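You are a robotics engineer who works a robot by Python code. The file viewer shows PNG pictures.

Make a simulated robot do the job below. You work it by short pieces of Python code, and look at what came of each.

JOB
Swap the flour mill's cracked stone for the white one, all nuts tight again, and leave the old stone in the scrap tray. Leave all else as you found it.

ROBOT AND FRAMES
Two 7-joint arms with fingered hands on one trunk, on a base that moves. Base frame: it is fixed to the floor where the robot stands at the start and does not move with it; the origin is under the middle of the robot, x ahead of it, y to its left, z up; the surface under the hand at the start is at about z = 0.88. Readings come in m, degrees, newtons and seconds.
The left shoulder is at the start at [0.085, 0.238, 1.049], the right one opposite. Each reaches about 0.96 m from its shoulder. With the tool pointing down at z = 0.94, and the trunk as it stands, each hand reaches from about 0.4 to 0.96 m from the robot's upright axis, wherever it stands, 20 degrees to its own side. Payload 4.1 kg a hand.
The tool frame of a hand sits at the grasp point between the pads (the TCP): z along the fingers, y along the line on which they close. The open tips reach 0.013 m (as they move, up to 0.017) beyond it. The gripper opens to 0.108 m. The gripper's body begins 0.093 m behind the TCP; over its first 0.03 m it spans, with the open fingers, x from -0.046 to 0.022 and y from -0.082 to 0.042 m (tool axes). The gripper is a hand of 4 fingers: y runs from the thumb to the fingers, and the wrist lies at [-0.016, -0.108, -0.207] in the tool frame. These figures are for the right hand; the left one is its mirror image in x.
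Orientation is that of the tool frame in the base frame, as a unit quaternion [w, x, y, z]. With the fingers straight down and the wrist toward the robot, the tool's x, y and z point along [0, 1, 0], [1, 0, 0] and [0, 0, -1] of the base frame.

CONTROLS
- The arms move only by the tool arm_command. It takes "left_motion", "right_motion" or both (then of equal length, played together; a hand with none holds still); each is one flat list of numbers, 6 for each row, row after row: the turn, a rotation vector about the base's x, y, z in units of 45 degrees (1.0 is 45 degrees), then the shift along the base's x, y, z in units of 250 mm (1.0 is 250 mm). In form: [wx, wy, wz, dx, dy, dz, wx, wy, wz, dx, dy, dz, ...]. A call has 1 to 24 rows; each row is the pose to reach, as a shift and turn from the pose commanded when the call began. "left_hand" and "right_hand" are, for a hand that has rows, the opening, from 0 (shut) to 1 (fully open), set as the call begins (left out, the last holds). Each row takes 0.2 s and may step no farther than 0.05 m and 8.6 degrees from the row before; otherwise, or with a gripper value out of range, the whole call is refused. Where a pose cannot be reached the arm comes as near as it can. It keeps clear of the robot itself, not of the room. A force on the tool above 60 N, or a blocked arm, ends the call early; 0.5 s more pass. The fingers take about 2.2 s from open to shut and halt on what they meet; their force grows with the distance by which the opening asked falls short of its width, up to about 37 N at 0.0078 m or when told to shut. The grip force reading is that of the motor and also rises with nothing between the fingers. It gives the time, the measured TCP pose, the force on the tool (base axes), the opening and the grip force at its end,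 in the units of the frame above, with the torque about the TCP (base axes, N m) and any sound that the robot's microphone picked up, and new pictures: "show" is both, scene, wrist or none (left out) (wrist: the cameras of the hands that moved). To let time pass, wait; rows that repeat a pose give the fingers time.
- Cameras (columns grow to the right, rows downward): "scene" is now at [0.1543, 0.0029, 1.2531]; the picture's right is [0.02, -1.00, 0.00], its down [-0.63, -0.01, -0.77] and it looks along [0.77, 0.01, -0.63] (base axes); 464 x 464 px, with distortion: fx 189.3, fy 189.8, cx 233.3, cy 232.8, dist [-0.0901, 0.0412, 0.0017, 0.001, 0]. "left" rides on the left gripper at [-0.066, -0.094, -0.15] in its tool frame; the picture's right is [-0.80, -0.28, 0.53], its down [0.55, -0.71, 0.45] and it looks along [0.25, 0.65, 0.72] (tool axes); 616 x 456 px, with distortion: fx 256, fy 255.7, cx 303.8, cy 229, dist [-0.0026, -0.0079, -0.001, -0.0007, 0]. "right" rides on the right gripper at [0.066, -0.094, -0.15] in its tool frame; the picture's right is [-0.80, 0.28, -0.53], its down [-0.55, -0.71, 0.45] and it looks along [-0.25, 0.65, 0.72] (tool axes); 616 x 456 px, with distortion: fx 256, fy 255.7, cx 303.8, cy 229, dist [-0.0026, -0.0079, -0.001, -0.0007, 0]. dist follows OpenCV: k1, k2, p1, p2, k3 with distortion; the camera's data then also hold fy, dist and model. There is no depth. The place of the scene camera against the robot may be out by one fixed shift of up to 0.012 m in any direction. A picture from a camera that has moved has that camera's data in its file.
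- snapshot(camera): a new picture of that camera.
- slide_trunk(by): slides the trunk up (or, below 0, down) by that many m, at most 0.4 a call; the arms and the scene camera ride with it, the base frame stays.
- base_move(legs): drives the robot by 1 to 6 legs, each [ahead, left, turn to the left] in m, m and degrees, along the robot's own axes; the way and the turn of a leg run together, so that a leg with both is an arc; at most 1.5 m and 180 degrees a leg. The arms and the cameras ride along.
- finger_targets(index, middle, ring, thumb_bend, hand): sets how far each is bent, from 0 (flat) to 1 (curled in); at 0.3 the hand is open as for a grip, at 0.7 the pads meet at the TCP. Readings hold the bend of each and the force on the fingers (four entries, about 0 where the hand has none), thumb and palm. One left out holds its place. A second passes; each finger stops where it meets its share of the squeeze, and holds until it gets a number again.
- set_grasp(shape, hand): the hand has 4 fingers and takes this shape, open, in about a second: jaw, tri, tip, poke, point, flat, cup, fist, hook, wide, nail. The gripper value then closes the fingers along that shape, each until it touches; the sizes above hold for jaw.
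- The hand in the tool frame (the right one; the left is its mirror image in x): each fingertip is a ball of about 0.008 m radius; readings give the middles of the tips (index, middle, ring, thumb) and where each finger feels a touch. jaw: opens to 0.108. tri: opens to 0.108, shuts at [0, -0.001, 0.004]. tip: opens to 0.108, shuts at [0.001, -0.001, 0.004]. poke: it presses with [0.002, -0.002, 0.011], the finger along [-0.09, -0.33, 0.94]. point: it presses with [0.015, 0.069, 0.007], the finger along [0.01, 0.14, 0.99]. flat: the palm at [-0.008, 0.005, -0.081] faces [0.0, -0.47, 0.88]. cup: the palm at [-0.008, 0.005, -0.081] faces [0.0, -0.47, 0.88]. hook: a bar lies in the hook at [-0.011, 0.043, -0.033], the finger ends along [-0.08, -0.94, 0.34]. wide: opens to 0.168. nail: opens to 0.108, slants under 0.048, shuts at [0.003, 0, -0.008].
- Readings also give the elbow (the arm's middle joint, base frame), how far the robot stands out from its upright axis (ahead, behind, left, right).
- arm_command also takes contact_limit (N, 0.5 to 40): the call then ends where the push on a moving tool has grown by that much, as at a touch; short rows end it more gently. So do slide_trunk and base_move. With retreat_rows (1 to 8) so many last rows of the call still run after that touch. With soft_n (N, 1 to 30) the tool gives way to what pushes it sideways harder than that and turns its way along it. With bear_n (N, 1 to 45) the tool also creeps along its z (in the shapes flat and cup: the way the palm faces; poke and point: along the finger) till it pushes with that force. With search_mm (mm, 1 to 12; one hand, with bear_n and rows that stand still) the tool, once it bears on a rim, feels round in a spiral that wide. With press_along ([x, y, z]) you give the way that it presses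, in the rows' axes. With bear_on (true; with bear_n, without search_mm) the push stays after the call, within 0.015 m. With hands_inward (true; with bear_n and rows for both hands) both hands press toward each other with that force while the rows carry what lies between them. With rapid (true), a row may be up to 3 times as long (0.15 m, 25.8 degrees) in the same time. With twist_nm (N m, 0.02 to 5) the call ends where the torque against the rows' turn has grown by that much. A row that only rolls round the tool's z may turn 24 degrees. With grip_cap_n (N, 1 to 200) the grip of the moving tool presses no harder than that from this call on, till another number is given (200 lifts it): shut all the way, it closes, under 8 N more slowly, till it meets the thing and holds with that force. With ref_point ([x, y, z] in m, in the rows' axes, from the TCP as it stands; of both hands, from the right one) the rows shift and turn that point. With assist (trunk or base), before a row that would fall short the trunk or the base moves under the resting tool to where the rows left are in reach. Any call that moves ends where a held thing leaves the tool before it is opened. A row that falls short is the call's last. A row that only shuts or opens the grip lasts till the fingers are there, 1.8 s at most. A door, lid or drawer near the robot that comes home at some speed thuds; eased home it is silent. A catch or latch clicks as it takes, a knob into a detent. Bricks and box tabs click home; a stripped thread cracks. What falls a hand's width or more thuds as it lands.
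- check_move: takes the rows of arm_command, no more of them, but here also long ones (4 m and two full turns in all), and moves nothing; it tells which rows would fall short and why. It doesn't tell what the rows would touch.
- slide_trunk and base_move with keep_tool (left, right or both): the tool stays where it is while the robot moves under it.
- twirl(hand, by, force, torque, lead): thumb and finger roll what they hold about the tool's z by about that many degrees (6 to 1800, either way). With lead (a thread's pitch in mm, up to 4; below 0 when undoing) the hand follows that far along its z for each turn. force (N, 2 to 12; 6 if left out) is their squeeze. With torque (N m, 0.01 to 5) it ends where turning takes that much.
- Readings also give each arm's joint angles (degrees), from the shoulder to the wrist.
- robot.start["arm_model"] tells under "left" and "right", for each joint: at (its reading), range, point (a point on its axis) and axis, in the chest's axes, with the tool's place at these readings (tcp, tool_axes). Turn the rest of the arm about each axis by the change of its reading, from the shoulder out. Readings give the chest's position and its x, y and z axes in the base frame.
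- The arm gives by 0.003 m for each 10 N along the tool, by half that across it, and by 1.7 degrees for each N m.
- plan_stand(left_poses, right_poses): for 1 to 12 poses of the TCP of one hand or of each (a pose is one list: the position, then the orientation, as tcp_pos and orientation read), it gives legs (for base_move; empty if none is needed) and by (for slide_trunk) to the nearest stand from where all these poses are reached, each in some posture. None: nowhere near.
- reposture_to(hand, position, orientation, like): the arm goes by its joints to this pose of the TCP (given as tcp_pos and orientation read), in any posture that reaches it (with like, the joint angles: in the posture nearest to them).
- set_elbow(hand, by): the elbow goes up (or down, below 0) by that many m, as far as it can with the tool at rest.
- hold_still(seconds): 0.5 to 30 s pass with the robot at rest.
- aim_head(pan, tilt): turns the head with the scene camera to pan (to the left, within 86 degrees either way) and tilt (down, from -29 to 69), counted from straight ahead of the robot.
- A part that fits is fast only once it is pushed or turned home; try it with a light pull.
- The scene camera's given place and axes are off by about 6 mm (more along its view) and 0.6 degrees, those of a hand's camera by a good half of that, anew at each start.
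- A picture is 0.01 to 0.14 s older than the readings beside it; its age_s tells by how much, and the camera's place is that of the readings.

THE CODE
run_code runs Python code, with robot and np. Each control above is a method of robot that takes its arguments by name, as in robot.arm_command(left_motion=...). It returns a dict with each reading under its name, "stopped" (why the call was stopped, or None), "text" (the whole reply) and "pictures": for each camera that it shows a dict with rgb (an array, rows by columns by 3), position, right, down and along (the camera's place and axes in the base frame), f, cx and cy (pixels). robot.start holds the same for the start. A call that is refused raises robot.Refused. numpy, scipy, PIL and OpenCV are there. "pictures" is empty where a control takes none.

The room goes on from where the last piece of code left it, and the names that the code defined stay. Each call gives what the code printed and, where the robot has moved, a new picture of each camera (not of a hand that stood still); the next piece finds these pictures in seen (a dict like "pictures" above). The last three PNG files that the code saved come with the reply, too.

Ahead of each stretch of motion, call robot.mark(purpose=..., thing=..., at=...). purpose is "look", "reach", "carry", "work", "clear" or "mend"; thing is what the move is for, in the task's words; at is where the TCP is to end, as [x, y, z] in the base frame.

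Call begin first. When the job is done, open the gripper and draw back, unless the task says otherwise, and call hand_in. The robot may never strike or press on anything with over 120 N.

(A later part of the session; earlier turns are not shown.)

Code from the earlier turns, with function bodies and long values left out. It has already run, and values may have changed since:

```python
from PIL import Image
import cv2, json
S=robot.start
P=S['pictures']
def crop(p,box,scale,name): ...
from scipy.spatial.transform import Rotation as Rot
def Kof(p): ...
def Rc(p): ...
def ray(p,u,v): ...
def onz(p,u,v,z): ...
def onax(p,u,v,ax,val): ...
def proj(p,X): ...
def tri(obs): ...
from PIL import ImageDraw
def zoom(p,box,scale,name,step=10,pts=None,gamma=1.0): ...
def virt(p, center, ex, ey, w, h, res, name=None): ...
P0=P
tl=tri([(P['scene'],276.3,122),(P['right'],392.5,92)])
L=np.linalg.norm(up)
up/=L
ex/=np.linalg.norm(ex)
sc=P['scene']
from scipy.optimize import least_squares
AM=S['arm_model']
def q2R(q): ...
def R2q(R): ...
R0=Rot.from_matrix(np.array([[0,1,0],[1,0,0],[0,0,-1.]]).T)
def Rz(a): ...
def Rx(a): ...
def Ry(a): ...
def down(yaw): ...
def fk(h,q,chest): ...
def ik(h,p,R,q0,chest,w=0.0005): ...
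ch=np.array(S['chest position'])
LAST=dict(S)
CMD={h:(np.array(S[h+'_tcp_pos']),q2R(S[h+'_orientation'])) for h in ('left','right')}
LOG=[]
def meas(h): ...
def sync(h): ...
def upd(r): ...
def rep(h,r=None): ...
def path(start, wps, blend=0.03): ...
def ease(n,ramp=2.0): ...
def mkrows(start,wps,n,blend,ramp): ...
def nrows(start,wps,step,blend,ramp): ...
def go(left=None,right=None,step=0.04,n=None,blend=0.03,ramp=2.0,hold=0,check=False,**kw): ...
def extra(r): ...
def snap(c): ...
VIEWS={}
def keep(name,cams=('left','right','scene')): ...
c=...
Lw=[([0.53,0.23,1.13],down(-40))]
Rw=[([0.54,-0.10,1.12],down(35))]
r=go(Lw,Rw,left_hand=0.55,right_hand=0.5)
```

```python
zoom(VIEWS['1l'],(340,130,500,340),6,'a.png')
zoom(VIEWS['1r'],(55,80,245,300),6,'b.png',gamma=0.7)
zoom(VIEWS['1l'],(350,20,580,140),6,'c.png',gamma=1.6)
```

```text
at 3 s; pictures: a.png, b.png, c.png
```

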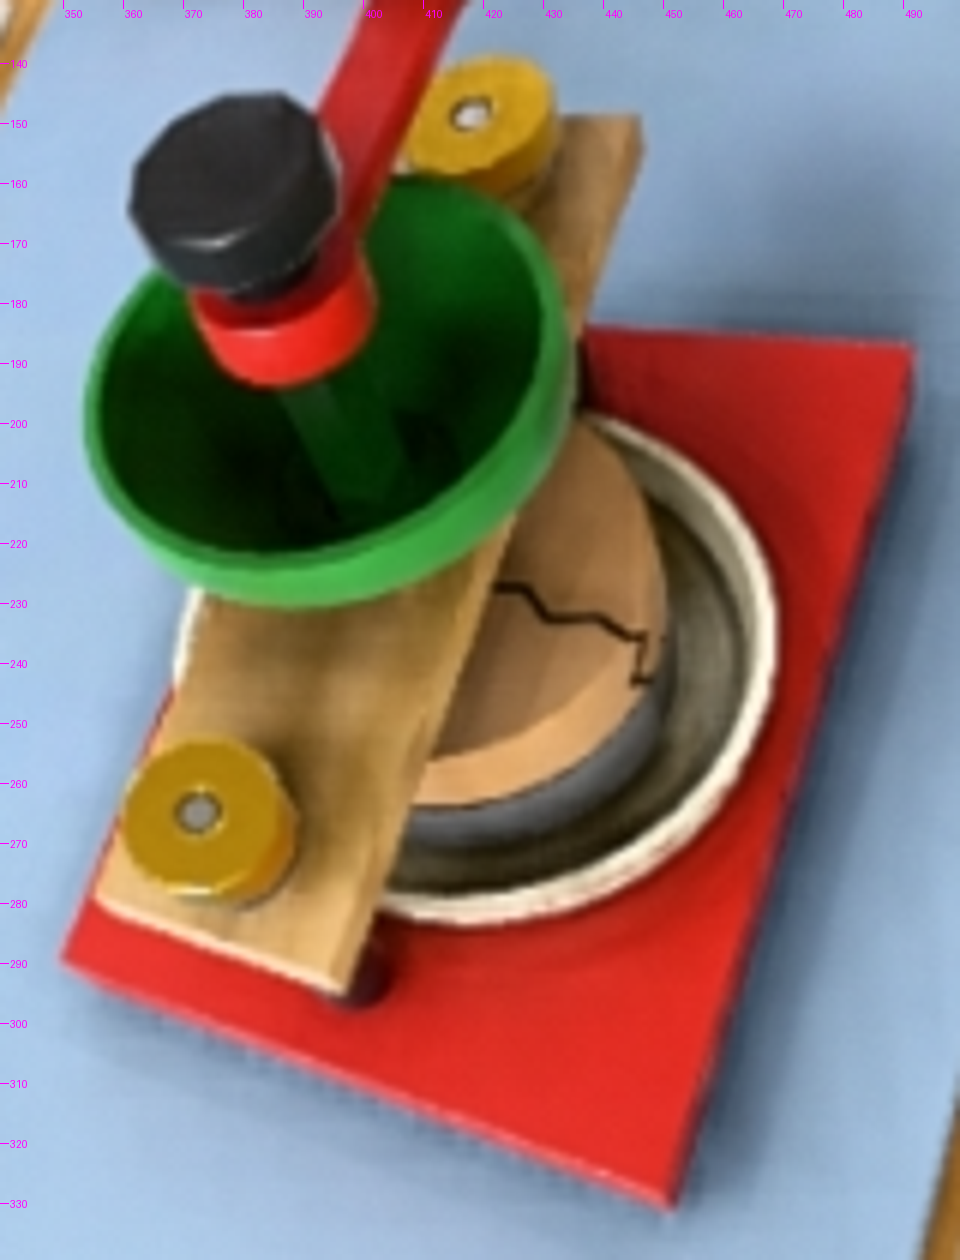

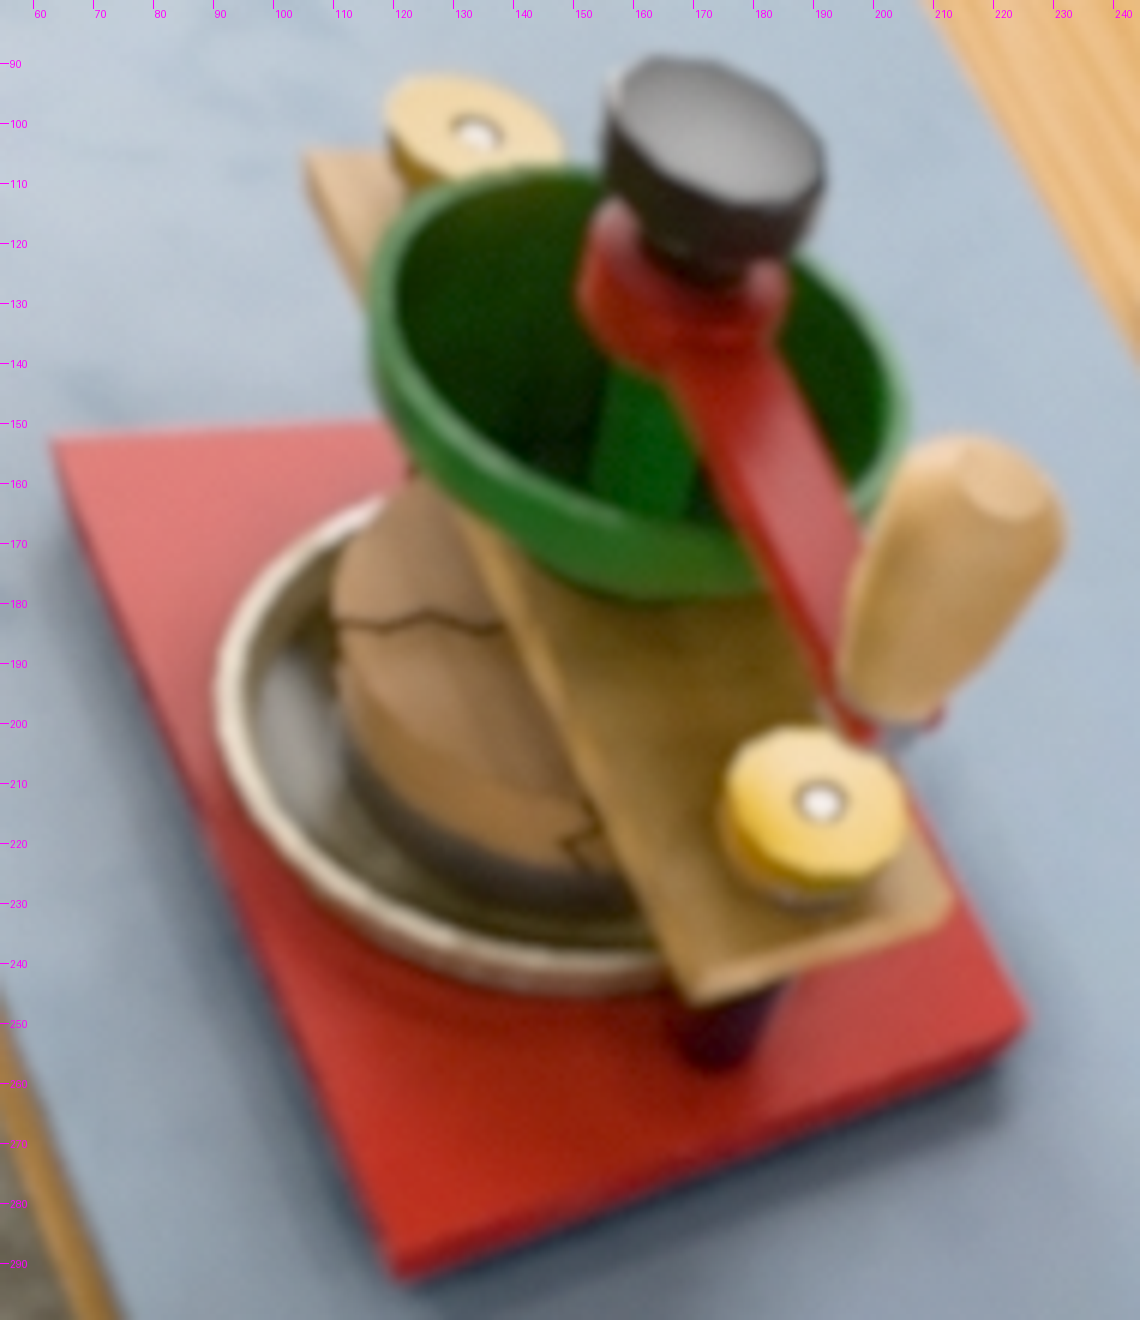

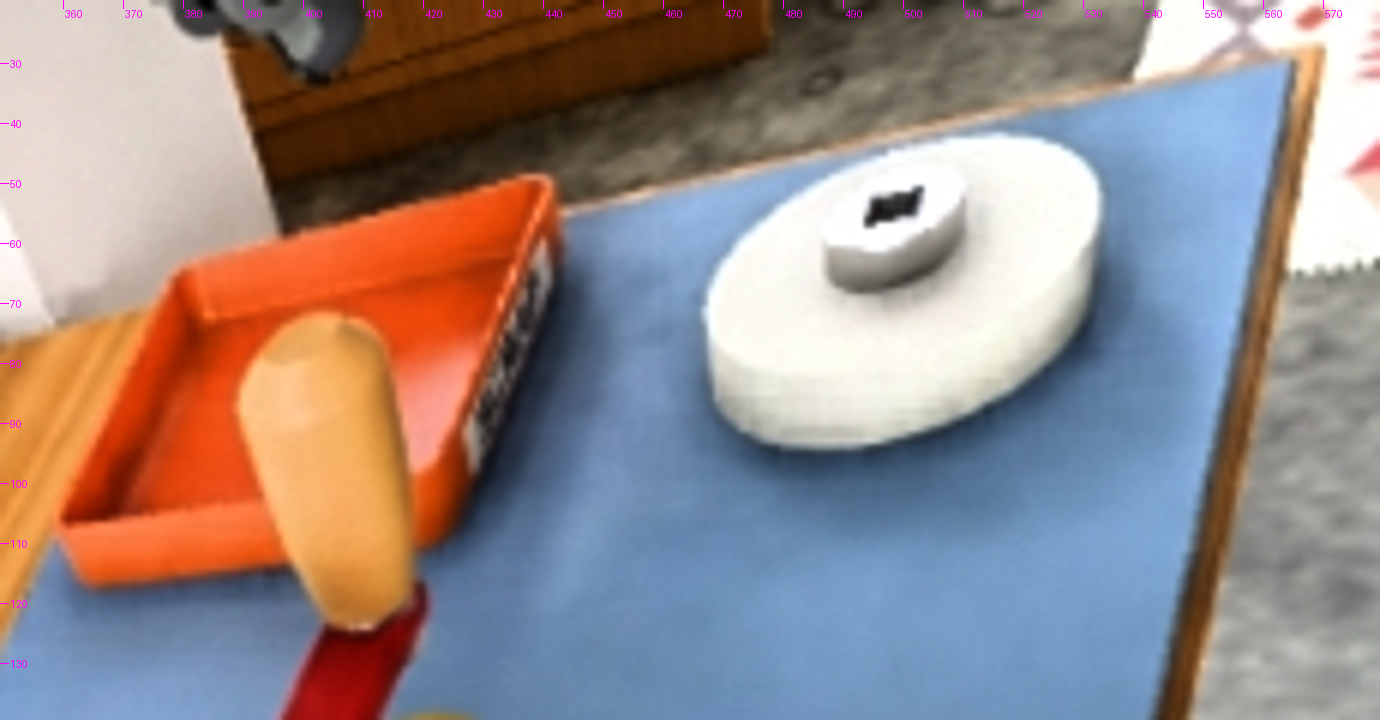

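```python
OBS=[]
def add(view,box,scale,**pts):
    for k,(x,y) in pts.items():
        OBS[:]=[o for o in OBS if not(o[0]==view and o[1]==k)]
        OBS.append((view,k,box[0]+x/scale-.5,box[1]+y/scale-.5))
add('1l',(340,130),6,studR=(472,117),studL=(199,813),knob=(222,168),bFR=(914,346),bFL=(672,1205),bBL=(62,958),gFR=(638,116),gFL=(343,992),gBL=(95,900))
add('1r',(55,80),6,studL=(475,134),studR=(821,802),knob=(715,132),bFL=(50,439),bFR=(398,1262),bBR=(1029,1018),gFL=(304,153),gFR=(700,985))
add('0s',(150,165),10,bFL=(86,942),bFR=(866,945),bBR=(860,601),gFL=(72,568),gFR=(840,566),studL=(148,436),studR=(770,428))
add('0l',(300,0),4,bBL=(908,682),shBL=(368,568),gBL=(1184,518))
add('1l',(350,20),6,whole=(894,207),matFR=(1290,58))
add('0s',(275,190),11,whole=(601,589))
def multi(items,name,half=14,scale=8):
    ims=[]
    for v,u,w in items:
        u=int(round(u));w=int(round(w))
        zoom(VIEWS[v],(u-half,w-half,u+half,w+half),scale,'t.png',5); im=Image.open('t.png').copy()
        ImageDraw.Draw(im).text((30,im.height-14),f'{v} {u-half},{w-half}',fill=(255,255,0)); ims.append(im)
    n=min(5,len(ims)); W=2*half*scale
    o=Image.new('RGB',(n*W,((len(ims)-1)//n+1)*W))
    for i,im in enumerate(ims): o.paste(im,(i%n*W,i//n*W))
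    o.save(name)
multi([('0r',57,324),('0r',265,256),('0r',392,92),('1r',247,131),('1r',358,35),('1l',342,130),('0s',274,201),('0s',169,201),('0s',166,123),('0s',276,122),('0s',368,277),('0s',27,278),('0s',100,203),('1l',198,441),('0l',270,240)],'a.png',half=15,scale=8)
```

```text
at 3 s; pictures: t.png, a.png
```

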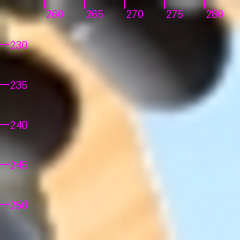

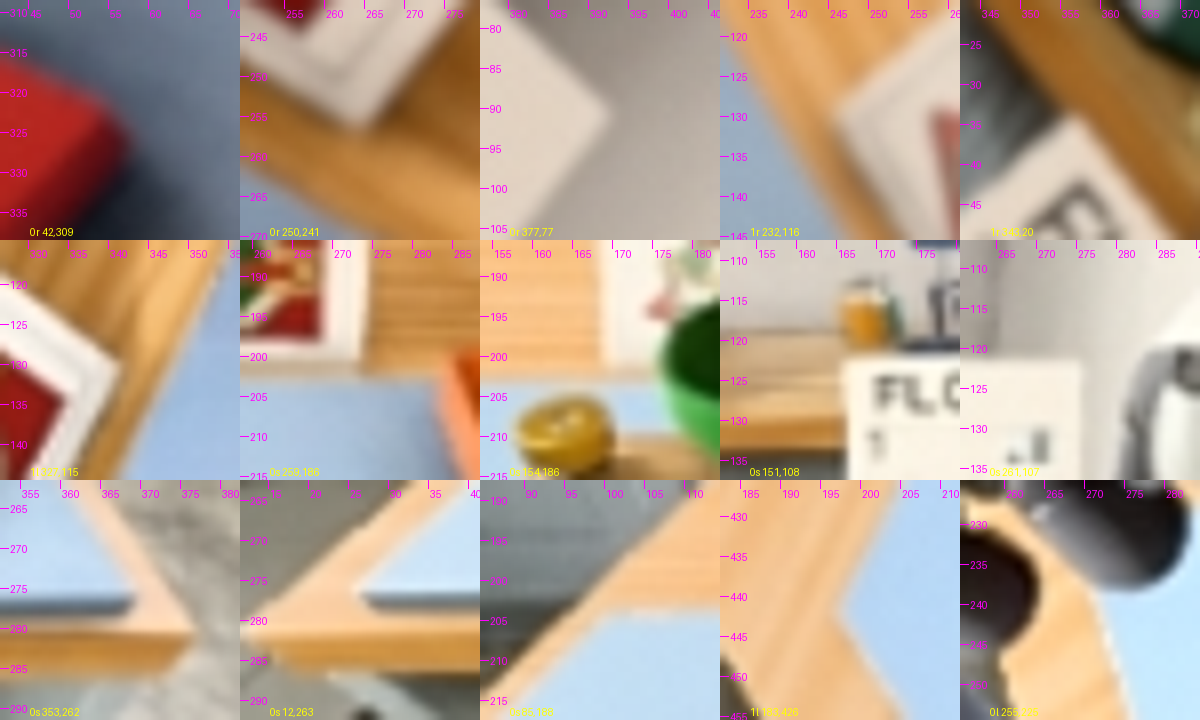

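```python
add('0r',(42,309),8,bBR=(105,105));add('0r',(250,241),8,shBR=(118,128));add('0r',(377,77),8,shTR=(132,114))
add('1r',(232,116),8,shBL=(116,118));add('1r',(343,20),8,shTL=(117,116));add('1l',(327,115),8,shBR=(120,127))
add('0s',(259,186),8,shBR=(121,120));add('0s',(154,186),8,shBL=(123,122));add('0s',(151,108),8,shTL=(123,117));add('0s',(261,107),8,shTR=(123,120))
add('0s',(353,262),8,matFR=(137,114));add('0s',(85,188),8,matBL=(122,127));add('1l',(183,426),8,matBL=(115,132))
CAL={c:np.zeros(6) for c in 'lrs'}
def corr(p,c):
    R=Rc(p); U,_,Vt=np.linalg.svd(R); R=U@Vt
    q=dict(p); q['position']=np.array(p['position'])+R@c[:3]
    R=R@Rot.from_rotvec(c[3:]).as_matrix(); q['right'],q['down'],q['along']=R.T; return q
DV={}
def V(name):
    q=corr(VIEWS[name],CAL[name[-1]]); return q
LM={}
PRI=[]  # extra residual functions
def bundle(verbose=True):
    from collections import Counter
    cnt=Counter(o[1] for o in OBS); names=[k for k in cnt if cnt[k]>1]
    ob=[o for o in OBS if o[1] in names]; vs=sorted({o[0] for o in ob})
    X0=np.array([tri([(V(o[0]),o[2],o[3]) for o in ob if o[1]==k])[0] for k in names])
    x0=np.r_[CAL['l'],CAL['r'],CAL['s'],np.zeros(6*len(vs)),X0.ravel()]
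    sig=np.r_[[.0025]*3,[.005]*3,[.0025]*3,[.005]*3,[.007]*3,[.009]*3,np.tile([.0004]*3+[.001]*3,len(vs))]
    n0=len(sig)
    def f(x,det=False):
        cal={'l':x[:6],'r':x[6:12],'s':x[12:18]};X=x[n0:].reshape(-1,3);res=[];d=[]
        for i,v in enumerate(vs):
            p=corr(VIEWS[v],cal[v[-1]]+x[18+6*i:24+6*i]); oo=[o for o in ob if o[0]==v]
            e=proj(p,X[[names.index(o[1]) for o in oo]])-np.array([o[2:4] for o in oo])
            res.append(e.ravel()/0.4); d+=[(v,o[1],np.round(ee,1)) for o,ee in zip(oo,e)]
        if det: return d
        L=dict(zip(names,X))
        return np.concatenate(res+[x[:n0]/sig]+[np.atleast_1d(g(L,cal)) for g in PRI])
    r=least_squares(f,x0,loss='soft_l1',f_scale=2,x_scale=0.001)
    x=r.x; CAL.update({'l':x[:6],'r':x[6:12],'s':x[12:18]}); LM.update(dict(zip(names,x[n0:].reshape(-1,3))))
    for i,v in enumerate(vs): DV[v]=x[18+6*i:24+6*i]
    cov=np.linalg.inv(r.jac.T@r.jac); sd=np.sqrt(np.diag(cov))[n0:].reshape(-1,3)
    if verbose:
        for c in CAL: print(c,np.round(CAL[c][:3]*1000,1),np.round(np.degrees(CAL[c][3:]),2))
        for k,s in zip(names,sd): print(k,LM[k],np.round(s*1000,1))
        print([d for d in f(x,True) if np.abs(d[2]).max()>0.7])
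PRI.append(lambda L,c: np.array([L['bFL'][2]-L['bFR'][2],L['bFL'][2]-L['bBL'][2],L['bFL'][2]-L['bBR'][2],L['studL'][2]-L['studR'][2],L['gFL'][2]-L['gFR'][2],L['gFL'][2]-L['gBL'][2],L['matFR'][2]-L['matBL'][2]])/0.0004)
bundle()
```

```text
l [4.2 0.1 3.6] [0.15 0.04 0.34]
r [ 4.1 -3.7  1.1] [ 0.13  0.16 -0.06]
s [ -0.4  -7.6 -21.5] [-0.84  0.51  0.22]
studR [0.5358 0.0205 1.022 ] [1.3 1.2 2.3]
studL [0.5334 0.1759 1.0221] [1.4 1.2 2.3]
knob [0.5339 0.095  1.099 ] [1.4 1.3 2.2]
bFR [ 0.4661 -0.0038  0.9127] [1.2 1.1 2.5]
bFL [0.4633 0.1978 0.9127] [1.3 1.2 2.5]
bBL [0.6051 0.198  0.9126] [1.5 1.3 2.5]
gFR [0.512  0.0022 0.9988] [1.3 1.2 2.4]
gFL [0.5087 0.1933 0.9989] [1.4 1.2 2.4]
gBL [0.5585 0.1926 0.9991] [1.4 1.2 2.4]
bBR [ 0.6066 -0.0001  0.9128] [1.3 1.2 2.5]
shBL [0.8004 0.2652 0.8829] [2.5 1.6 3.1]
whole [ 0.5085 -0.2538  0.9301] [1.8 2.6 3.2]
matFR [ 0.4311 -0.3454  0.8885] [1.8 3.4 3.6]
shBR [ 0.8021 -0.1555  0.8866] [2.8 1.9 3.9]
shTR [ 0.955  -0.1539  1.1457] [24.5  5.4  6.6]
shTL [0.9478 0.2668 1.1454] [6.4 4.  3. ]
matBL [0.7751 0.5424 0.8885] [4.1 3.9 3.6]
[('0s', 'gFR', array([ 0.8, -0.3])), ('1l', 'gFL', array([-0.8, -0.6])), ('1r', 'gFL', array([-1.1,  0.1]))]
at 3 s; pictures: none, as the robot has not moved
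```

```python
robot.mark(purpose='reach',thing='knob nut on top of the mill',at=[0.534,0.098,1.092])
r=upd(robot.set_grasp(shape='tip',hand='left'))
r=go([([0.533,0.13,1.14],down(-40)),([0.5345,0.098,1.128],down(-40))],left_hand=0.5); extra(r)
print(r['left_fingertips'],r['left_bend'])
keep('2')
p=V('2l'); tp,tR=meas('left')
zoom(p,(250,170,450,380),5,'a.png',pts=np.vstack([tp+tR.apply(LAST['left_fingertips']),[LM['knob'],LM['studL'],LM['studR']]]))
```

```text
left t 5.5 p [0.5336 0.0975 1.1275] rpy [  0.    0.1 -39.9] F [0.6, 0.4, 0.5] T [0.04, 0.0, 0.01] gap 0.0527 gf 0.1 ff [0.1, 0.0, 0.1, 0.0, 0.0, 0.0] stop None
left joints allow a turn about the tool's z of: [140.0, -170.0]
[[0.0003, 0.0346, 0.0052], [0.0102, -0.0041, -0.0512], [0.027, -0.0072, -0.0598], [0.0034, -0.036, 0.0027]] [0.5, 0.93, 0.95, 0.5]
at 5 s; pictures: scene, left, a.png
```

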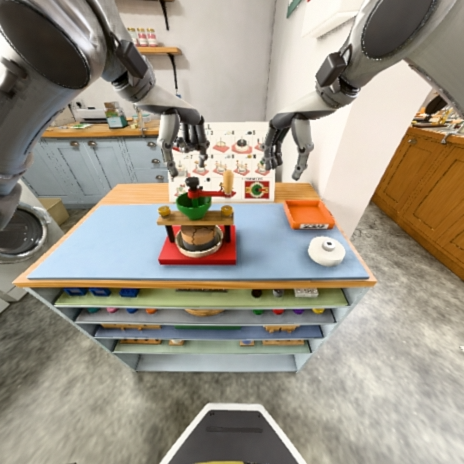

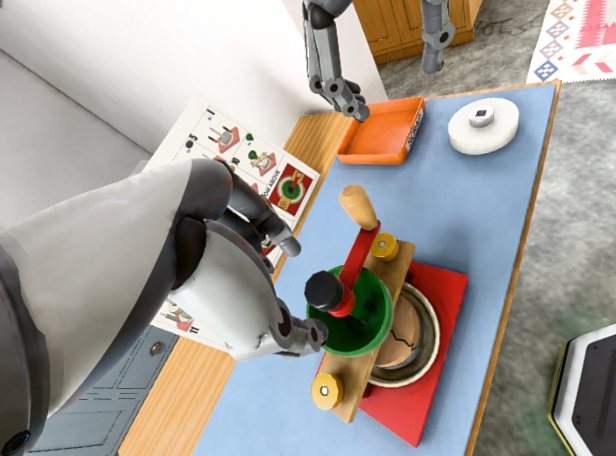

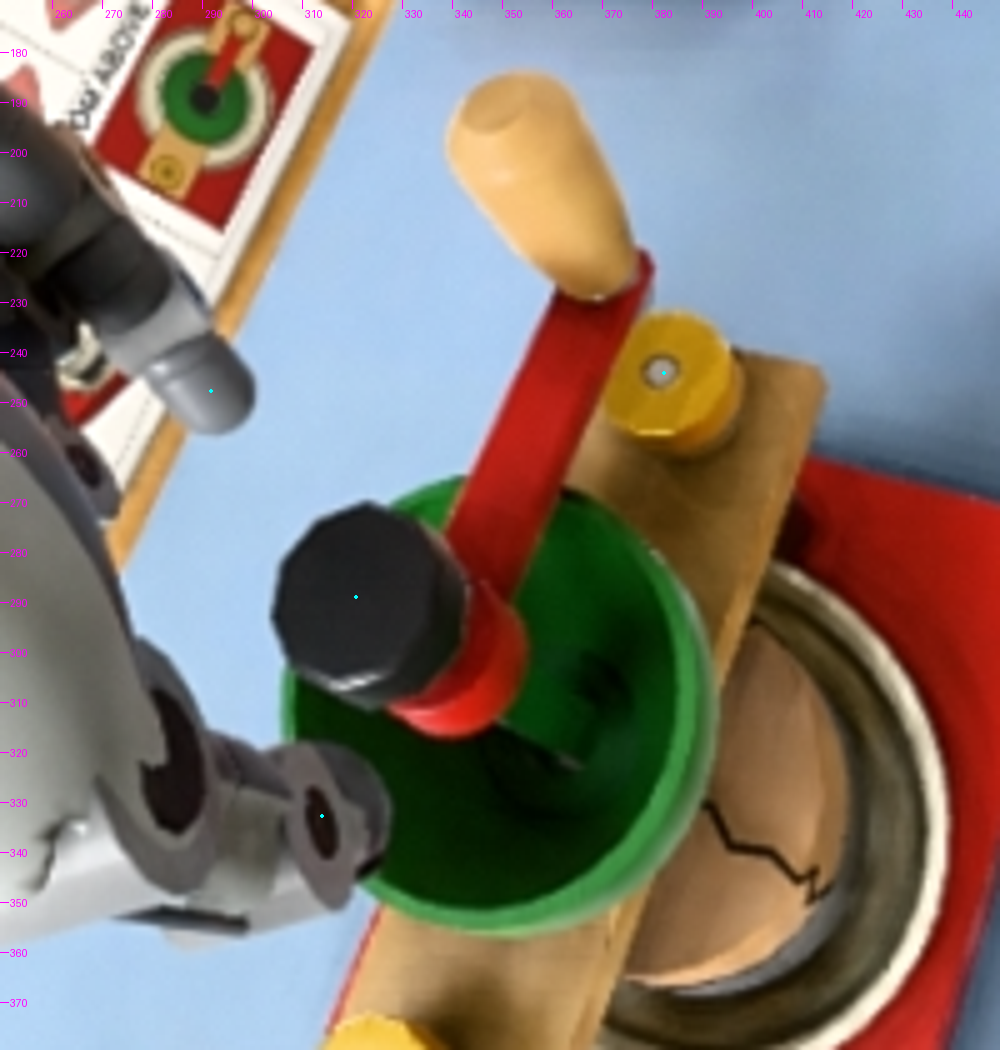

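```python
add('2l',(250,170),5,studR=(661,372),knob=(357,593))
multi([('2l',325,390),('2l',418,446),('2l',467,275),('2l',350,422),('2l',412,243),('2l',481,113),('2l',556,84),('2l',320,175),('2l',205,97),('2l',353,192),('1l',400,77),('1r',222,160)],'a.png',half=15,scale=8)
def circ(c,r,n=60,R=None):
    t=np.linspace(0,2*np.pi,n,endpoint=False); d=np.c_[np.cos(t),np.sin(t),0*t]*r
    if R is not None: d=R.apply(d)
    return np.array(c)+d
def topview(view,c,w,name=None,res=0.0001,gamma=0.6,rings=()):
    p=V(view) if isinstance(view,str) else view
    im=virt(p,c,[0,-1,0],[-1,0,0],w,w,res); im=(255*(im/255.)**gamma).astype(np.uint8)
    im=Image.fromarray(im);d=ImageDraw.Draw(im);m=im.width/2
    d.line([m-6,m,m+6,m],fill=(0,255,255));d.line([m,m-6,m,m+6],fill=(0,255,255))
    for r in rings: d.ellipse([m-r/res,m-r/res,m+r/res,m+r/res],outline=(0,255,255))
    if name: im.save(name)
    return im
def side(ims,name,cols=None):
    cols=cols or len(ims);w=max(i.width for i in ims);h=max(i.height for i in ims)
    o=Image.new('RGB',(w*cols,h*((len(ims)-1)//cols+1)))
    for k,i in enumerate(ims): o.paste(i,(k%cols*w,k//cols*h))
    o.save(name)
side([topview(v,LM['knob'],0.045,rings=[0.014]) for v in ('1l','2l','1r')]+[topview(v,LM['studR'],0.045,rings=[0.014,0.003]) for v in ('1l','2l','1r')],'b.png',3)
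```

```text
at 5 s; pictures: t.png, a.png, b.png
```

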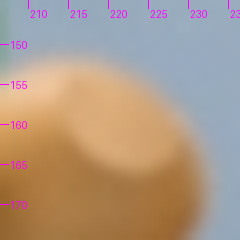

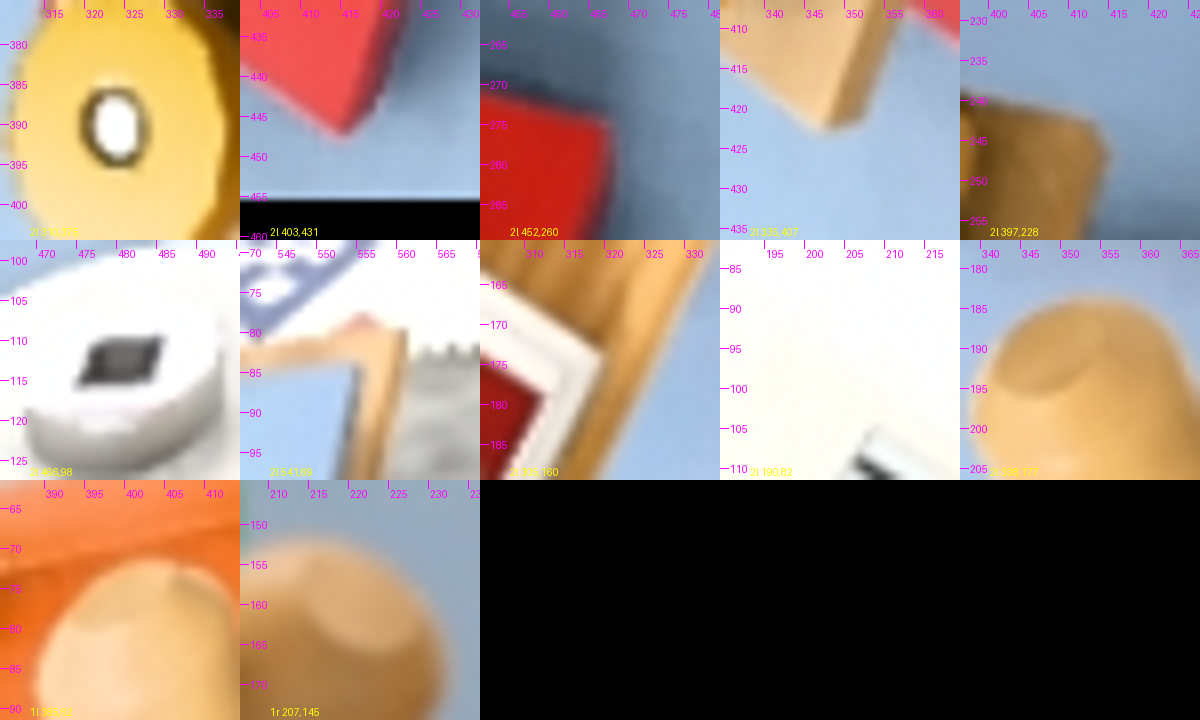

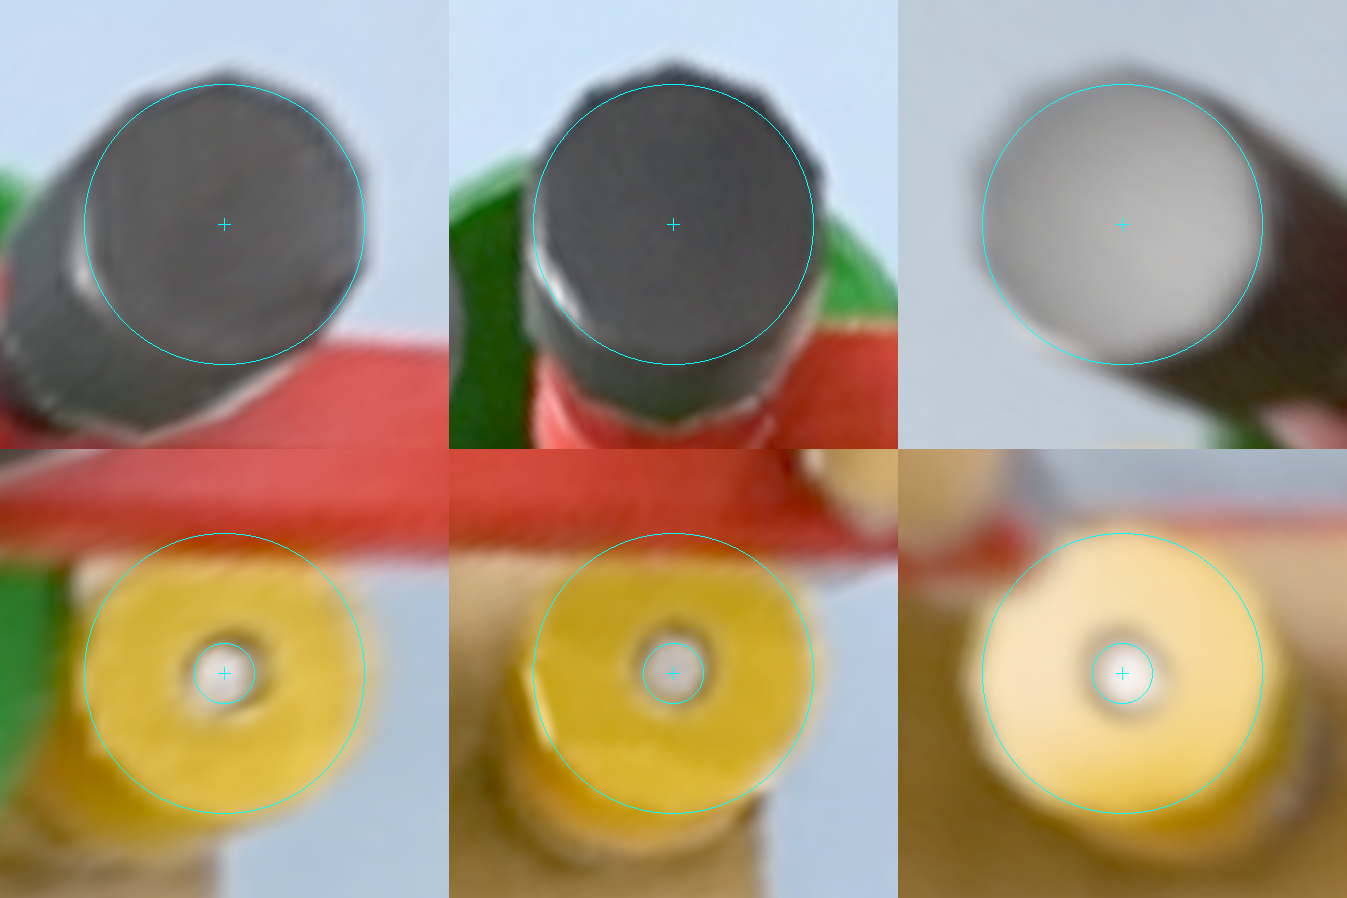

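```python
add('2l',(310,375),8,studL=(115,127));add('2l',(403,431),8,bFL=(105,138));add('2l',(452,260),8,bFR=(131,123));add('2l',(335,407),8,gFL=(106,130));add('2l',(397,228),8,gFR=(135,122))
add('2l',(466,98),8,whole=(120,122));add('2l',(541,69),8,matFR=(122,124));add('2l',(305,160),8,shBR=(123,116));add('2l',(338,177),8,htop=(88,112));add('1l',(385,62),8,htop=(122,115));add('1r',(207,145),8,htop=(122,128))
bundle()
K=LM['knob'].copy()
R=down(-40)
tgt=K+[0,0,-0.007]-R.apply([0.001,-0.0007,0.004])
print(tgt, CMD['left'][0]-meas('left')[0])
tgt[:2]+= (CMD['left'][0]-meas('left')[0])[:2]
r=go([(tgt,R)],step=0.015,contact_limit=4)
keep('3',('left','right'))
tp,tR=meas('left'); tips=tp+tR.apply(LAST['left_fingertips'])
zoom(V('3l'),(260,210,380,350),6,'a.png',pts=np.vstack([tips,circ(K,0.015,20)]))
zoom(V('3r'),(120,40,240,160),7,'b.png',pts=np.vstack([tips,circ(K,0.015,20)]),gamma=0.6)
```

```text
l [ 4.4 -1.1  2.9] [ 0.02 -0.01  0.28]
r [ 3.4 -3.2  1.9] [0.21 0.24 0.02]
s [  0.9  -8.2 -20. ] [-0.83  0.37  0.27]
studR [0.5359 0.0201 1.0224] [1.3 1.1 2.3]
studL [0.5339 0.1756 1.0225] [1.4 1.2 2.3]
knob [0.5339 0.0941 1.0991] [1.4 1.2 2.2]
bFR [ 0.4666 -0.0039  0.9132] [1.2 1.1 2.4]
bFL [0.464  0.1973 0.9132] [1.3 1.1 2.4]
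bBL [0.6054 0.1976 0.913 ] [1.4 1.2 2.4]
gFR [0.5124 0.002  0.9993] [1.2 1.1 2.3]
gFL [0.51   0.1927 0.9993] [1.4 1.2 2.3]
gBL [0.5589 0.192  0.9996] [1.3 1.2 2.3]
bBR [ 0.6071 -0.0002  0.9132] [1.3 1.2 2.4]
shBL [0.8012 0.2652 0.8829] [2.4 1.5 2.9]
whole [ 0.5094 -0.2531  0.9306] [1.6 2.3 3. ]
matFR [ 0.4316 -0.3432  0.8894] [1.5 2.9 3.3]
shBR [ 0.8023 -0.155   0.8869] [2.7 1.8 3.6]
shTR [ 0.9568 -0.1543  1.145 ] [24.   5.3  6.4]
shTL [0.9493 0.267  1.1455] [6.2 3.9 2.9]
matBL [0.7753 0.5429 0.8894] [3.6 3.4 3.3]
htop [0.5357 0.013  1.1177] [1.4 1.2 2.2]
[('0s', 'gFR', array([ 0.8, -0.4])), ('1l', 'gFL', array([-1.8, -1.2])), ('1l', 'gBL', array([-0. , -0.8]))]
[0.5338 0.0928 1.0961] [0.0009 0.0005 0.0005]
left t 7.3 p [0.5334 0.0923 1.0975] rpy [  0.    0.1 -39.9] F [0.6, 0.3, 0.8] T [-0.03, 0.0, 0.0] gap 0.0534 gf 0.0 ff [0.0, 0.1, 0.0, 0.0, 0.0, 0.0] stop None
at 7 s; pictures: scene, left, a.png, b.png
```

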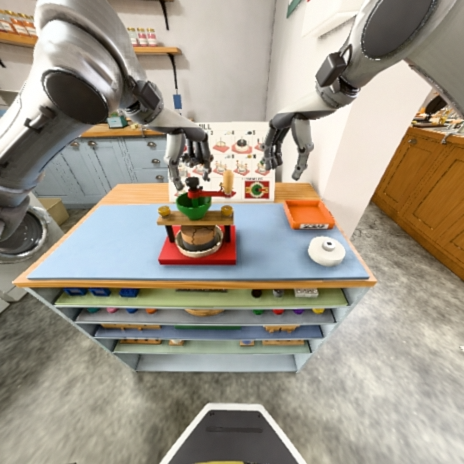

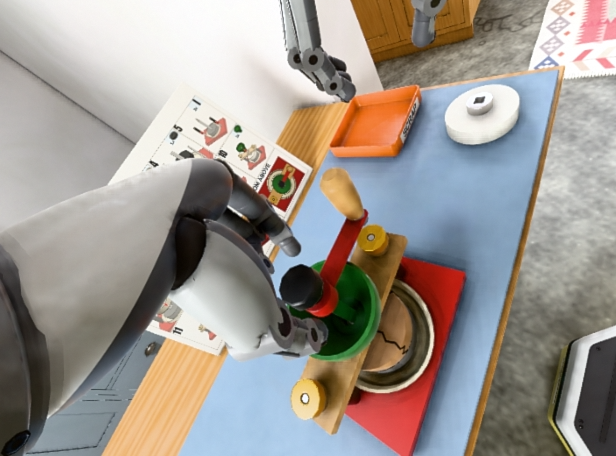

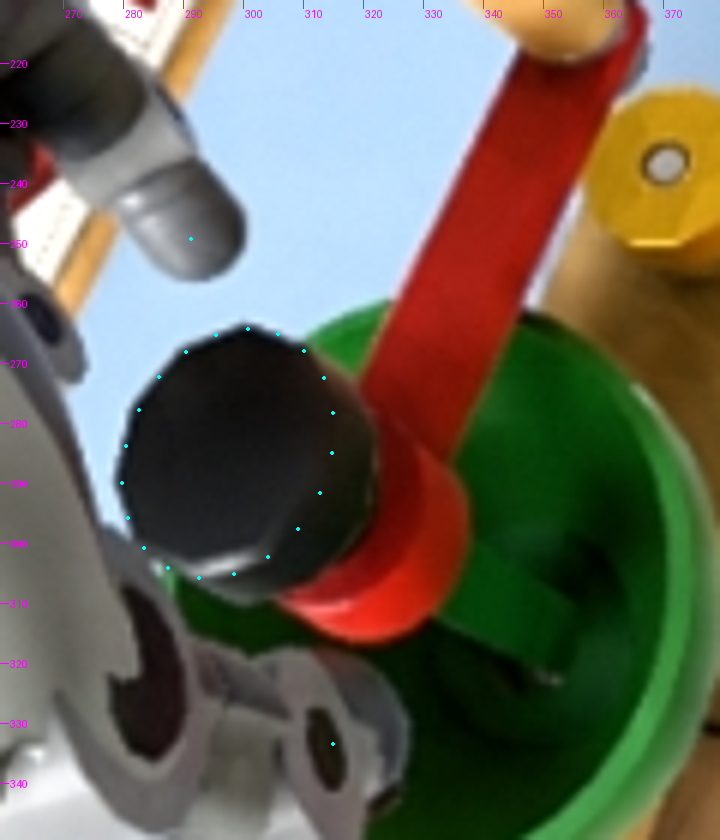

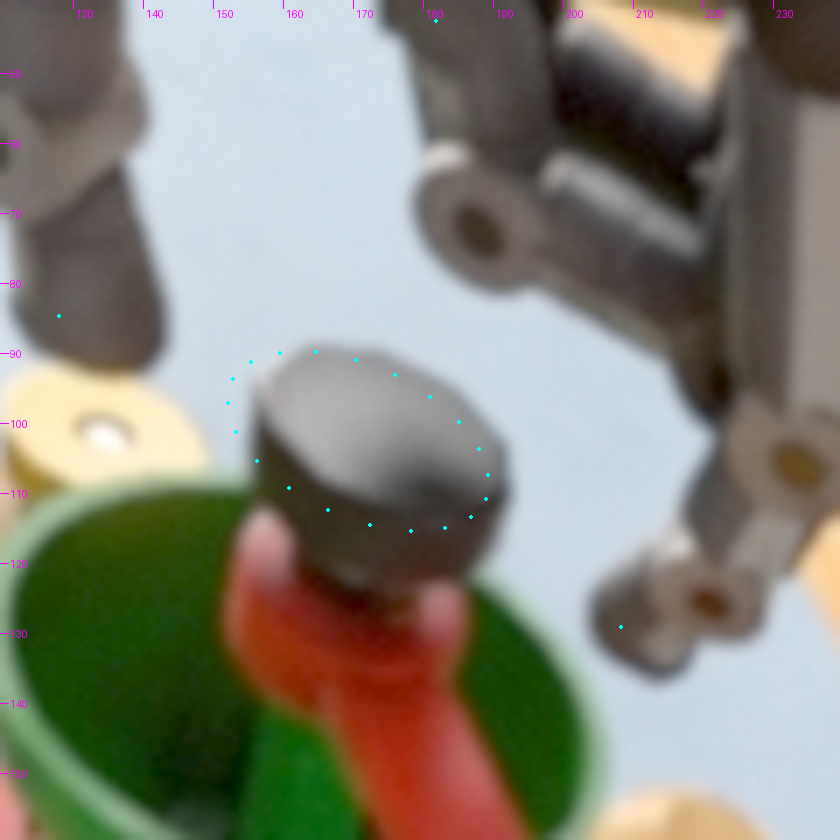

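```python
for r in LOG:
    rep('right',r); print('   ',r['right_joint angles'],r['robot x, y, heading'],r['chest position'],r['chest axes'][0])
for k in ('1r','2r','3r','0s','1s','2s'):
    p=VIEWS[k]; print(k,p['position'],p['along'],p['right'])
for k in ('0l','1l','2l','3l','0r','1r','2r','3r'):
    p=VIEWS[k]; tp,tR=p['tcp']; print(k,tR.inv().apply(p['position']-tp),tR.inv().apply(p['along']),tR.inv().apply(p['right']))
g=lambda k:cv2.cvtColor(VIEWS[k]['rgb'],cv2.COLOR_RGB2GRAY).astype(np.float32)
print(cv2.phaseCorrelate(g('1r')[140:300,50:240],g('3r')[140:300,50:240]),cv2.phaseCorrelate(g('1r')[140:300,50:240],g('2r')[140:300,50:240]))
print(cv2.phaseCorrelate(g('0s')[210:380,60:370],g('2s')[210:380,60:370]))
```

```text
right t 2.9 p [ 0.54   -0.1011  1.1203] rpy [-0.  -0.4 35. ] F [0.1, 1.1, -0.2] T [0.01, 0.03, 0.01] gap 0.0535 gf 0.1 ff [0.0, 0.0, 0.1, 0.1, 0.1, 0.1] stop None
    [90.1, 59.2, -40.0, 101.1, -89.3, 90.8, -150.7] [0.0014, -0.0019, -0.0] [0.0043, -0.0001, 1.0437] [1.0, 0.0, -0.004]
right t 3.8 p [ 0.5401 -0.101   1.1203] rpy [-0.  -0.4 35. ] F [-0.2, 1.5, -1.2] T [0.04, 0.03, -0.01] gap 0.0535 gf 0.1 ff [0.0, 0.0, 0.0, 0.0, 0.1, 0.0] stop None
    [90.1, 59.2, -40.0, 101.1, -89.3, 90.8, -150.7] [0.0014, -0.0019, -0.0] [0.0044, 0.0, 1.0437] [1.0, 0.0, -0.004]
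right t 5.5 p [ 0.5395 -0.1011  1.1205] rpy [ 0.2 -0.3 35. ] F [-0.5, 0.0, -0.6] T [0.02, 0.02, -0.01] gap 0.0535 gf 0.1 ff [0.1, 0.1, 0.0, 0.0, 0.1, 0.1] stop None
    [90.2, 59.1, -40.0, 101.2, -89.3, 90.9, -150.5] [0.0014, -0.0019, -0.0] [0.0053, 0.0004, 1.0437] [1.0, 0.0, -0.0042]
right t 7.3 p [ 0.5397 -0.1011  1.1204] rpy [ 0.2 -0.3 35. ] F [-0.2, -0.6, 0.7] T [0.0, -0.02, -0.02] gap 0.0535 gf 0.1 ff [0.0, 0.0, 0.0, 0.1, 0.1, 0.1] stop None
    [90.2, 59.1, -40.0, 101.1, -89.3, 90.9, -150.5] [0.0014, -0.0019, -0.0] [0.0054, 0.0003, 1.0437] [1.0, 0.0, -0.0043]
1r [ 0.423  -0.1024  1.2703] [ 0.678   0.1736 -0.7143] [ 0.6874 -0.494   0.5324]
2r [ 0.4228 -0.1023  1.2707] [ 0.6766  0.173  -0.7158] [ 0.6885 -0.4933  0.5316]
3r [ 0.4255 -0.1011  1.271 ] [ 0.6778  0.1712 -0.715 ] [ 0.6868 -0.4945  0.5326]
0s [0.1543 0.0029 1.2531] [ 0.7734  0.0117 -0.6338] [ 0.0159 -0.9999  0.001 ]
1s [0.1544 0.002  1.2531] [ 0.7734  0.0121 -0.6339] [ 0.0159 -0.9999  0.0003]
2s [0.1547 0.0016 1.2538] [ 0.7732  0.0124 -0.634 ] [ 0.0159 -0.9999 -0.0001]
0l [-0.0653 -0.0924 -0.1502] [0.25   0.6501 0.7175] [-0.7971 -0.2825  0.5338]
1l [-0.0647 -0.0928 -0.1511] [0.2481 0.6496 0.7187] [-0.7998 -0.2814  0.5303]
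2l [-0.0655 -0.0942 -0.1508] [0.2504 0.6491 0.7182] [-0.7985 -0.2809  0.5324]
3l [-0.0656 -0.0938 -0.1509] [0.2483 0.6496 0.7185] [-0.7991 -0.2819  0.5309]
0r [ 0.0654 -0.0938 -0.15  ] [-0.2493  0.651   0.717 ] [-0.7974  0.2821 -0.5334]
1r [ 0.0659 -0.0955 -0.1507] [-0.2458  0.6499  0.7192] [-0.7992  0.2839 -0.5298]
2r [ 0.0663 -0.0955 -0.1505] [-0.2481  0.6498  0.7186] [-0.7974  0.2842 -0.5323]
3r [ 0.0659 -0.0928 -0.1509] [-0.2502  0.6497  0.7178] [-0.7974  0.2822 -0.5333]
((0.7997996971371748, -0.3776525165985163), 0.929753702878952) ((0.9975688285100546, -0.3607239747552029), 0.9358444416274627)
((-0.21722440380642638, 0.16159041591748746), 0.9806156755155987)
at 7 s; pictures: none, as the robot has not moved
```

```python
al=np.array([0.2489,0.6499,0.7181]);al/=np.linalg.norm(al);ri=np.array([-0.7983,-0.2822,0.5321]);ri-=al*(ri@al);ri/=np.linalg.norm(ri);dn=np.cross(al,ri)
MOUNT={'l':(np.array([-0.066,-0.094,-0.1505]),ri,dn,al),'r':(np.array([0.066,-0.094,-0.1505]),ri*[1,-1,-1],dn*[-1,1,1],al*[-1,1,1])}
def fixview(name):
    p=VIEWS[name]
    if name[-1]=='s': return
    tp,tR=p['tcp'];m=MOUNT[name[-1]]
    p['position']=tp+tR.apply(m[0]);p['right'],p['down'],p['along']=[tR.apply(a) for a in m[1:]]
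for k in VIEWS: fixview(k)
def keep(name,cams=('left','right','scene')):
    for c in cams:
        p=snap(c)
        if c!='scene': p['tcp']=meas(c); p['tips']=np.array(LAST[c+'_fingertips'])
        VIEWS[name+c[0]]=p; fixview(name+c[0])
add('3l',(260,210),6,studR=(665,163))
add('3r',(120,40),7,studL=(103,434))
OBS[:]=[o for o in OBS if o[:2]!=('1l','gFL')]
bundle()
K=LM['knob'].copy()
tp,tR=meas('left'); tips=tp+tR.apply(LAST['left_fingertips'])
print(tR.inv().apply(K-tp),LAST['left_fingertips'])
zoom(V('3l'),(260,210,380,350),6,'a.png',pts=np.vstack([tips,circ(K,0.015,20)]))
zoom(V('3r'),(120,40,240,160),7,'b.png',pts=np.vstack([tips,circ(K,0.015,20)]),gamma=0.6)
```

```text
l [ 2.8 -0.1  3. ] [-0.02 -0.08  0.04]
r [ 2.9 -4.1  2. ] [ 0.31  0.11 -0.05]
s [  0.7 -10.1 -18.5] [-0.85  0.25  0.17]
studR [0.5362 0.0215 1.0237] [1.2 1.1 2.2]
studL [0.5338 0.1764 1.0237] [1.3 1.1 2.2]
knob [0.5341 0.0952 1.0999] [1.3 1.2 2.2]
bFR [ 0.4674 -0.0025  0.9152] [1.1 1.  2.4]
bFL [0.4643 0.1976 0.9151] [1.2 1.1 2.4]
bBL [0.6046 0.1986 0.915 ] [1.4 1.2 2.4]
gFR [0.5127 0.0036 1.0012] [1.2 1.1 2.3]
gBL [0.558  0.1932 1.0016] [1.3 1.2 2.3]
bBR [0.6071 0.0017 0.9152] [1.2 1.1 2.4]
gFL [0.5104 0.1927 1.0014] [1.3 1.1 2.3]
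shBL [0.8007 0.2666 0.8842] [2.3 1.5 2.9]
whole [ 0.5104 -0.2504  0.9329] [1.5 2.3 3. ]
matFR [ 0.4332 -0.3403  0.892 ] [1.4 2.8 3.3]
shBR [ 0.8009 -0.1517  0.89  ] [2.6 1.7 3.6]
shTR [ 0.9505 -0.1504  1.1467] [23.4  5.   6.3]
shTL [0.948  0.2686 1.1461] [6.2 3.9 2.9]
matBL [0.7721 0.5422 0.892 ] [3.5 3.4 3.3]
htop [0.5359 0.0146 1.1186] [1.3 1.2 2.2]
[('1l', 'bFL', array([-1., -1.])), ('1l', 'gBL', array([ 0. , -0.8]))]
[ 0.0027 -0.0014 -0.0024] [[0.0003, 0.0346, 0.0052], [0.0102, -0.0041, -0.0512], [0.027, -0.0071, -0.0592], [0.0026, -0.0356, 0.0036]]
at 7 s; pictures: a.png, b.png
```

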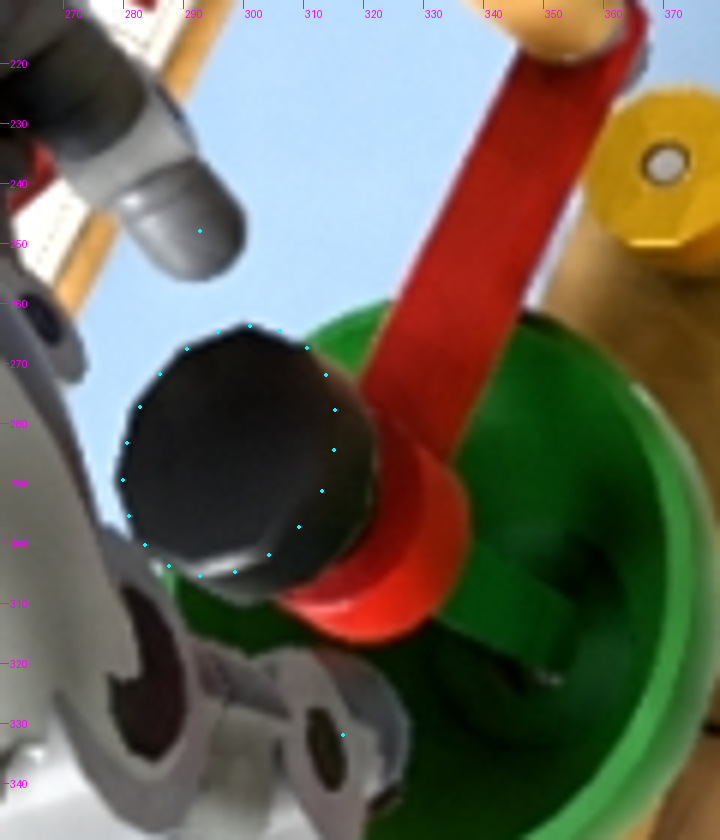

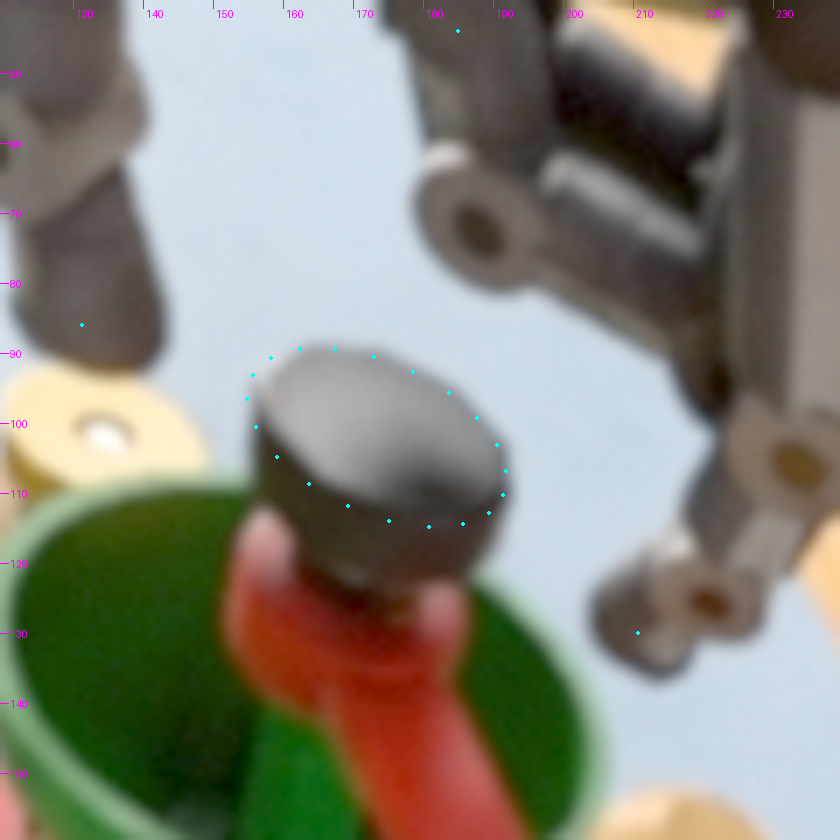

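```python
R=down(-40)
tgt=CMD['left'][0]+R.apply([0.0017,-0.0007,0.0005])
r=go([(tgt,R)],n=2,hold=3,left_hand=0,grip_cap_n=6); print(r['left_fingertips']); extra(r)
keep('4',('left',))
KNOB_GRIP=meas('left')
```

```text
left t 10.0 p [0.5353 0.0948 1.0946] rpy [  0.    0.1 -39.9] F [0.0, 0.1, 0.7] T [-0.04, 0.01, 0.04] gap 0.028 gf 6.0 ff [5.2, 0.1, 0.1, 0.0, 5.1, 0.0] stop None
[[-0.0001, 0.0195, 0.0045], [0.0093, -0.0029, -0.0623], [0.0273, -0.005, -0.0703], [0.0015, -0.0236, 0.0022]]
left joints allow a turn about the tool's z of: [190.0, -170.0]
at 10 s; pictures: scene, left
```

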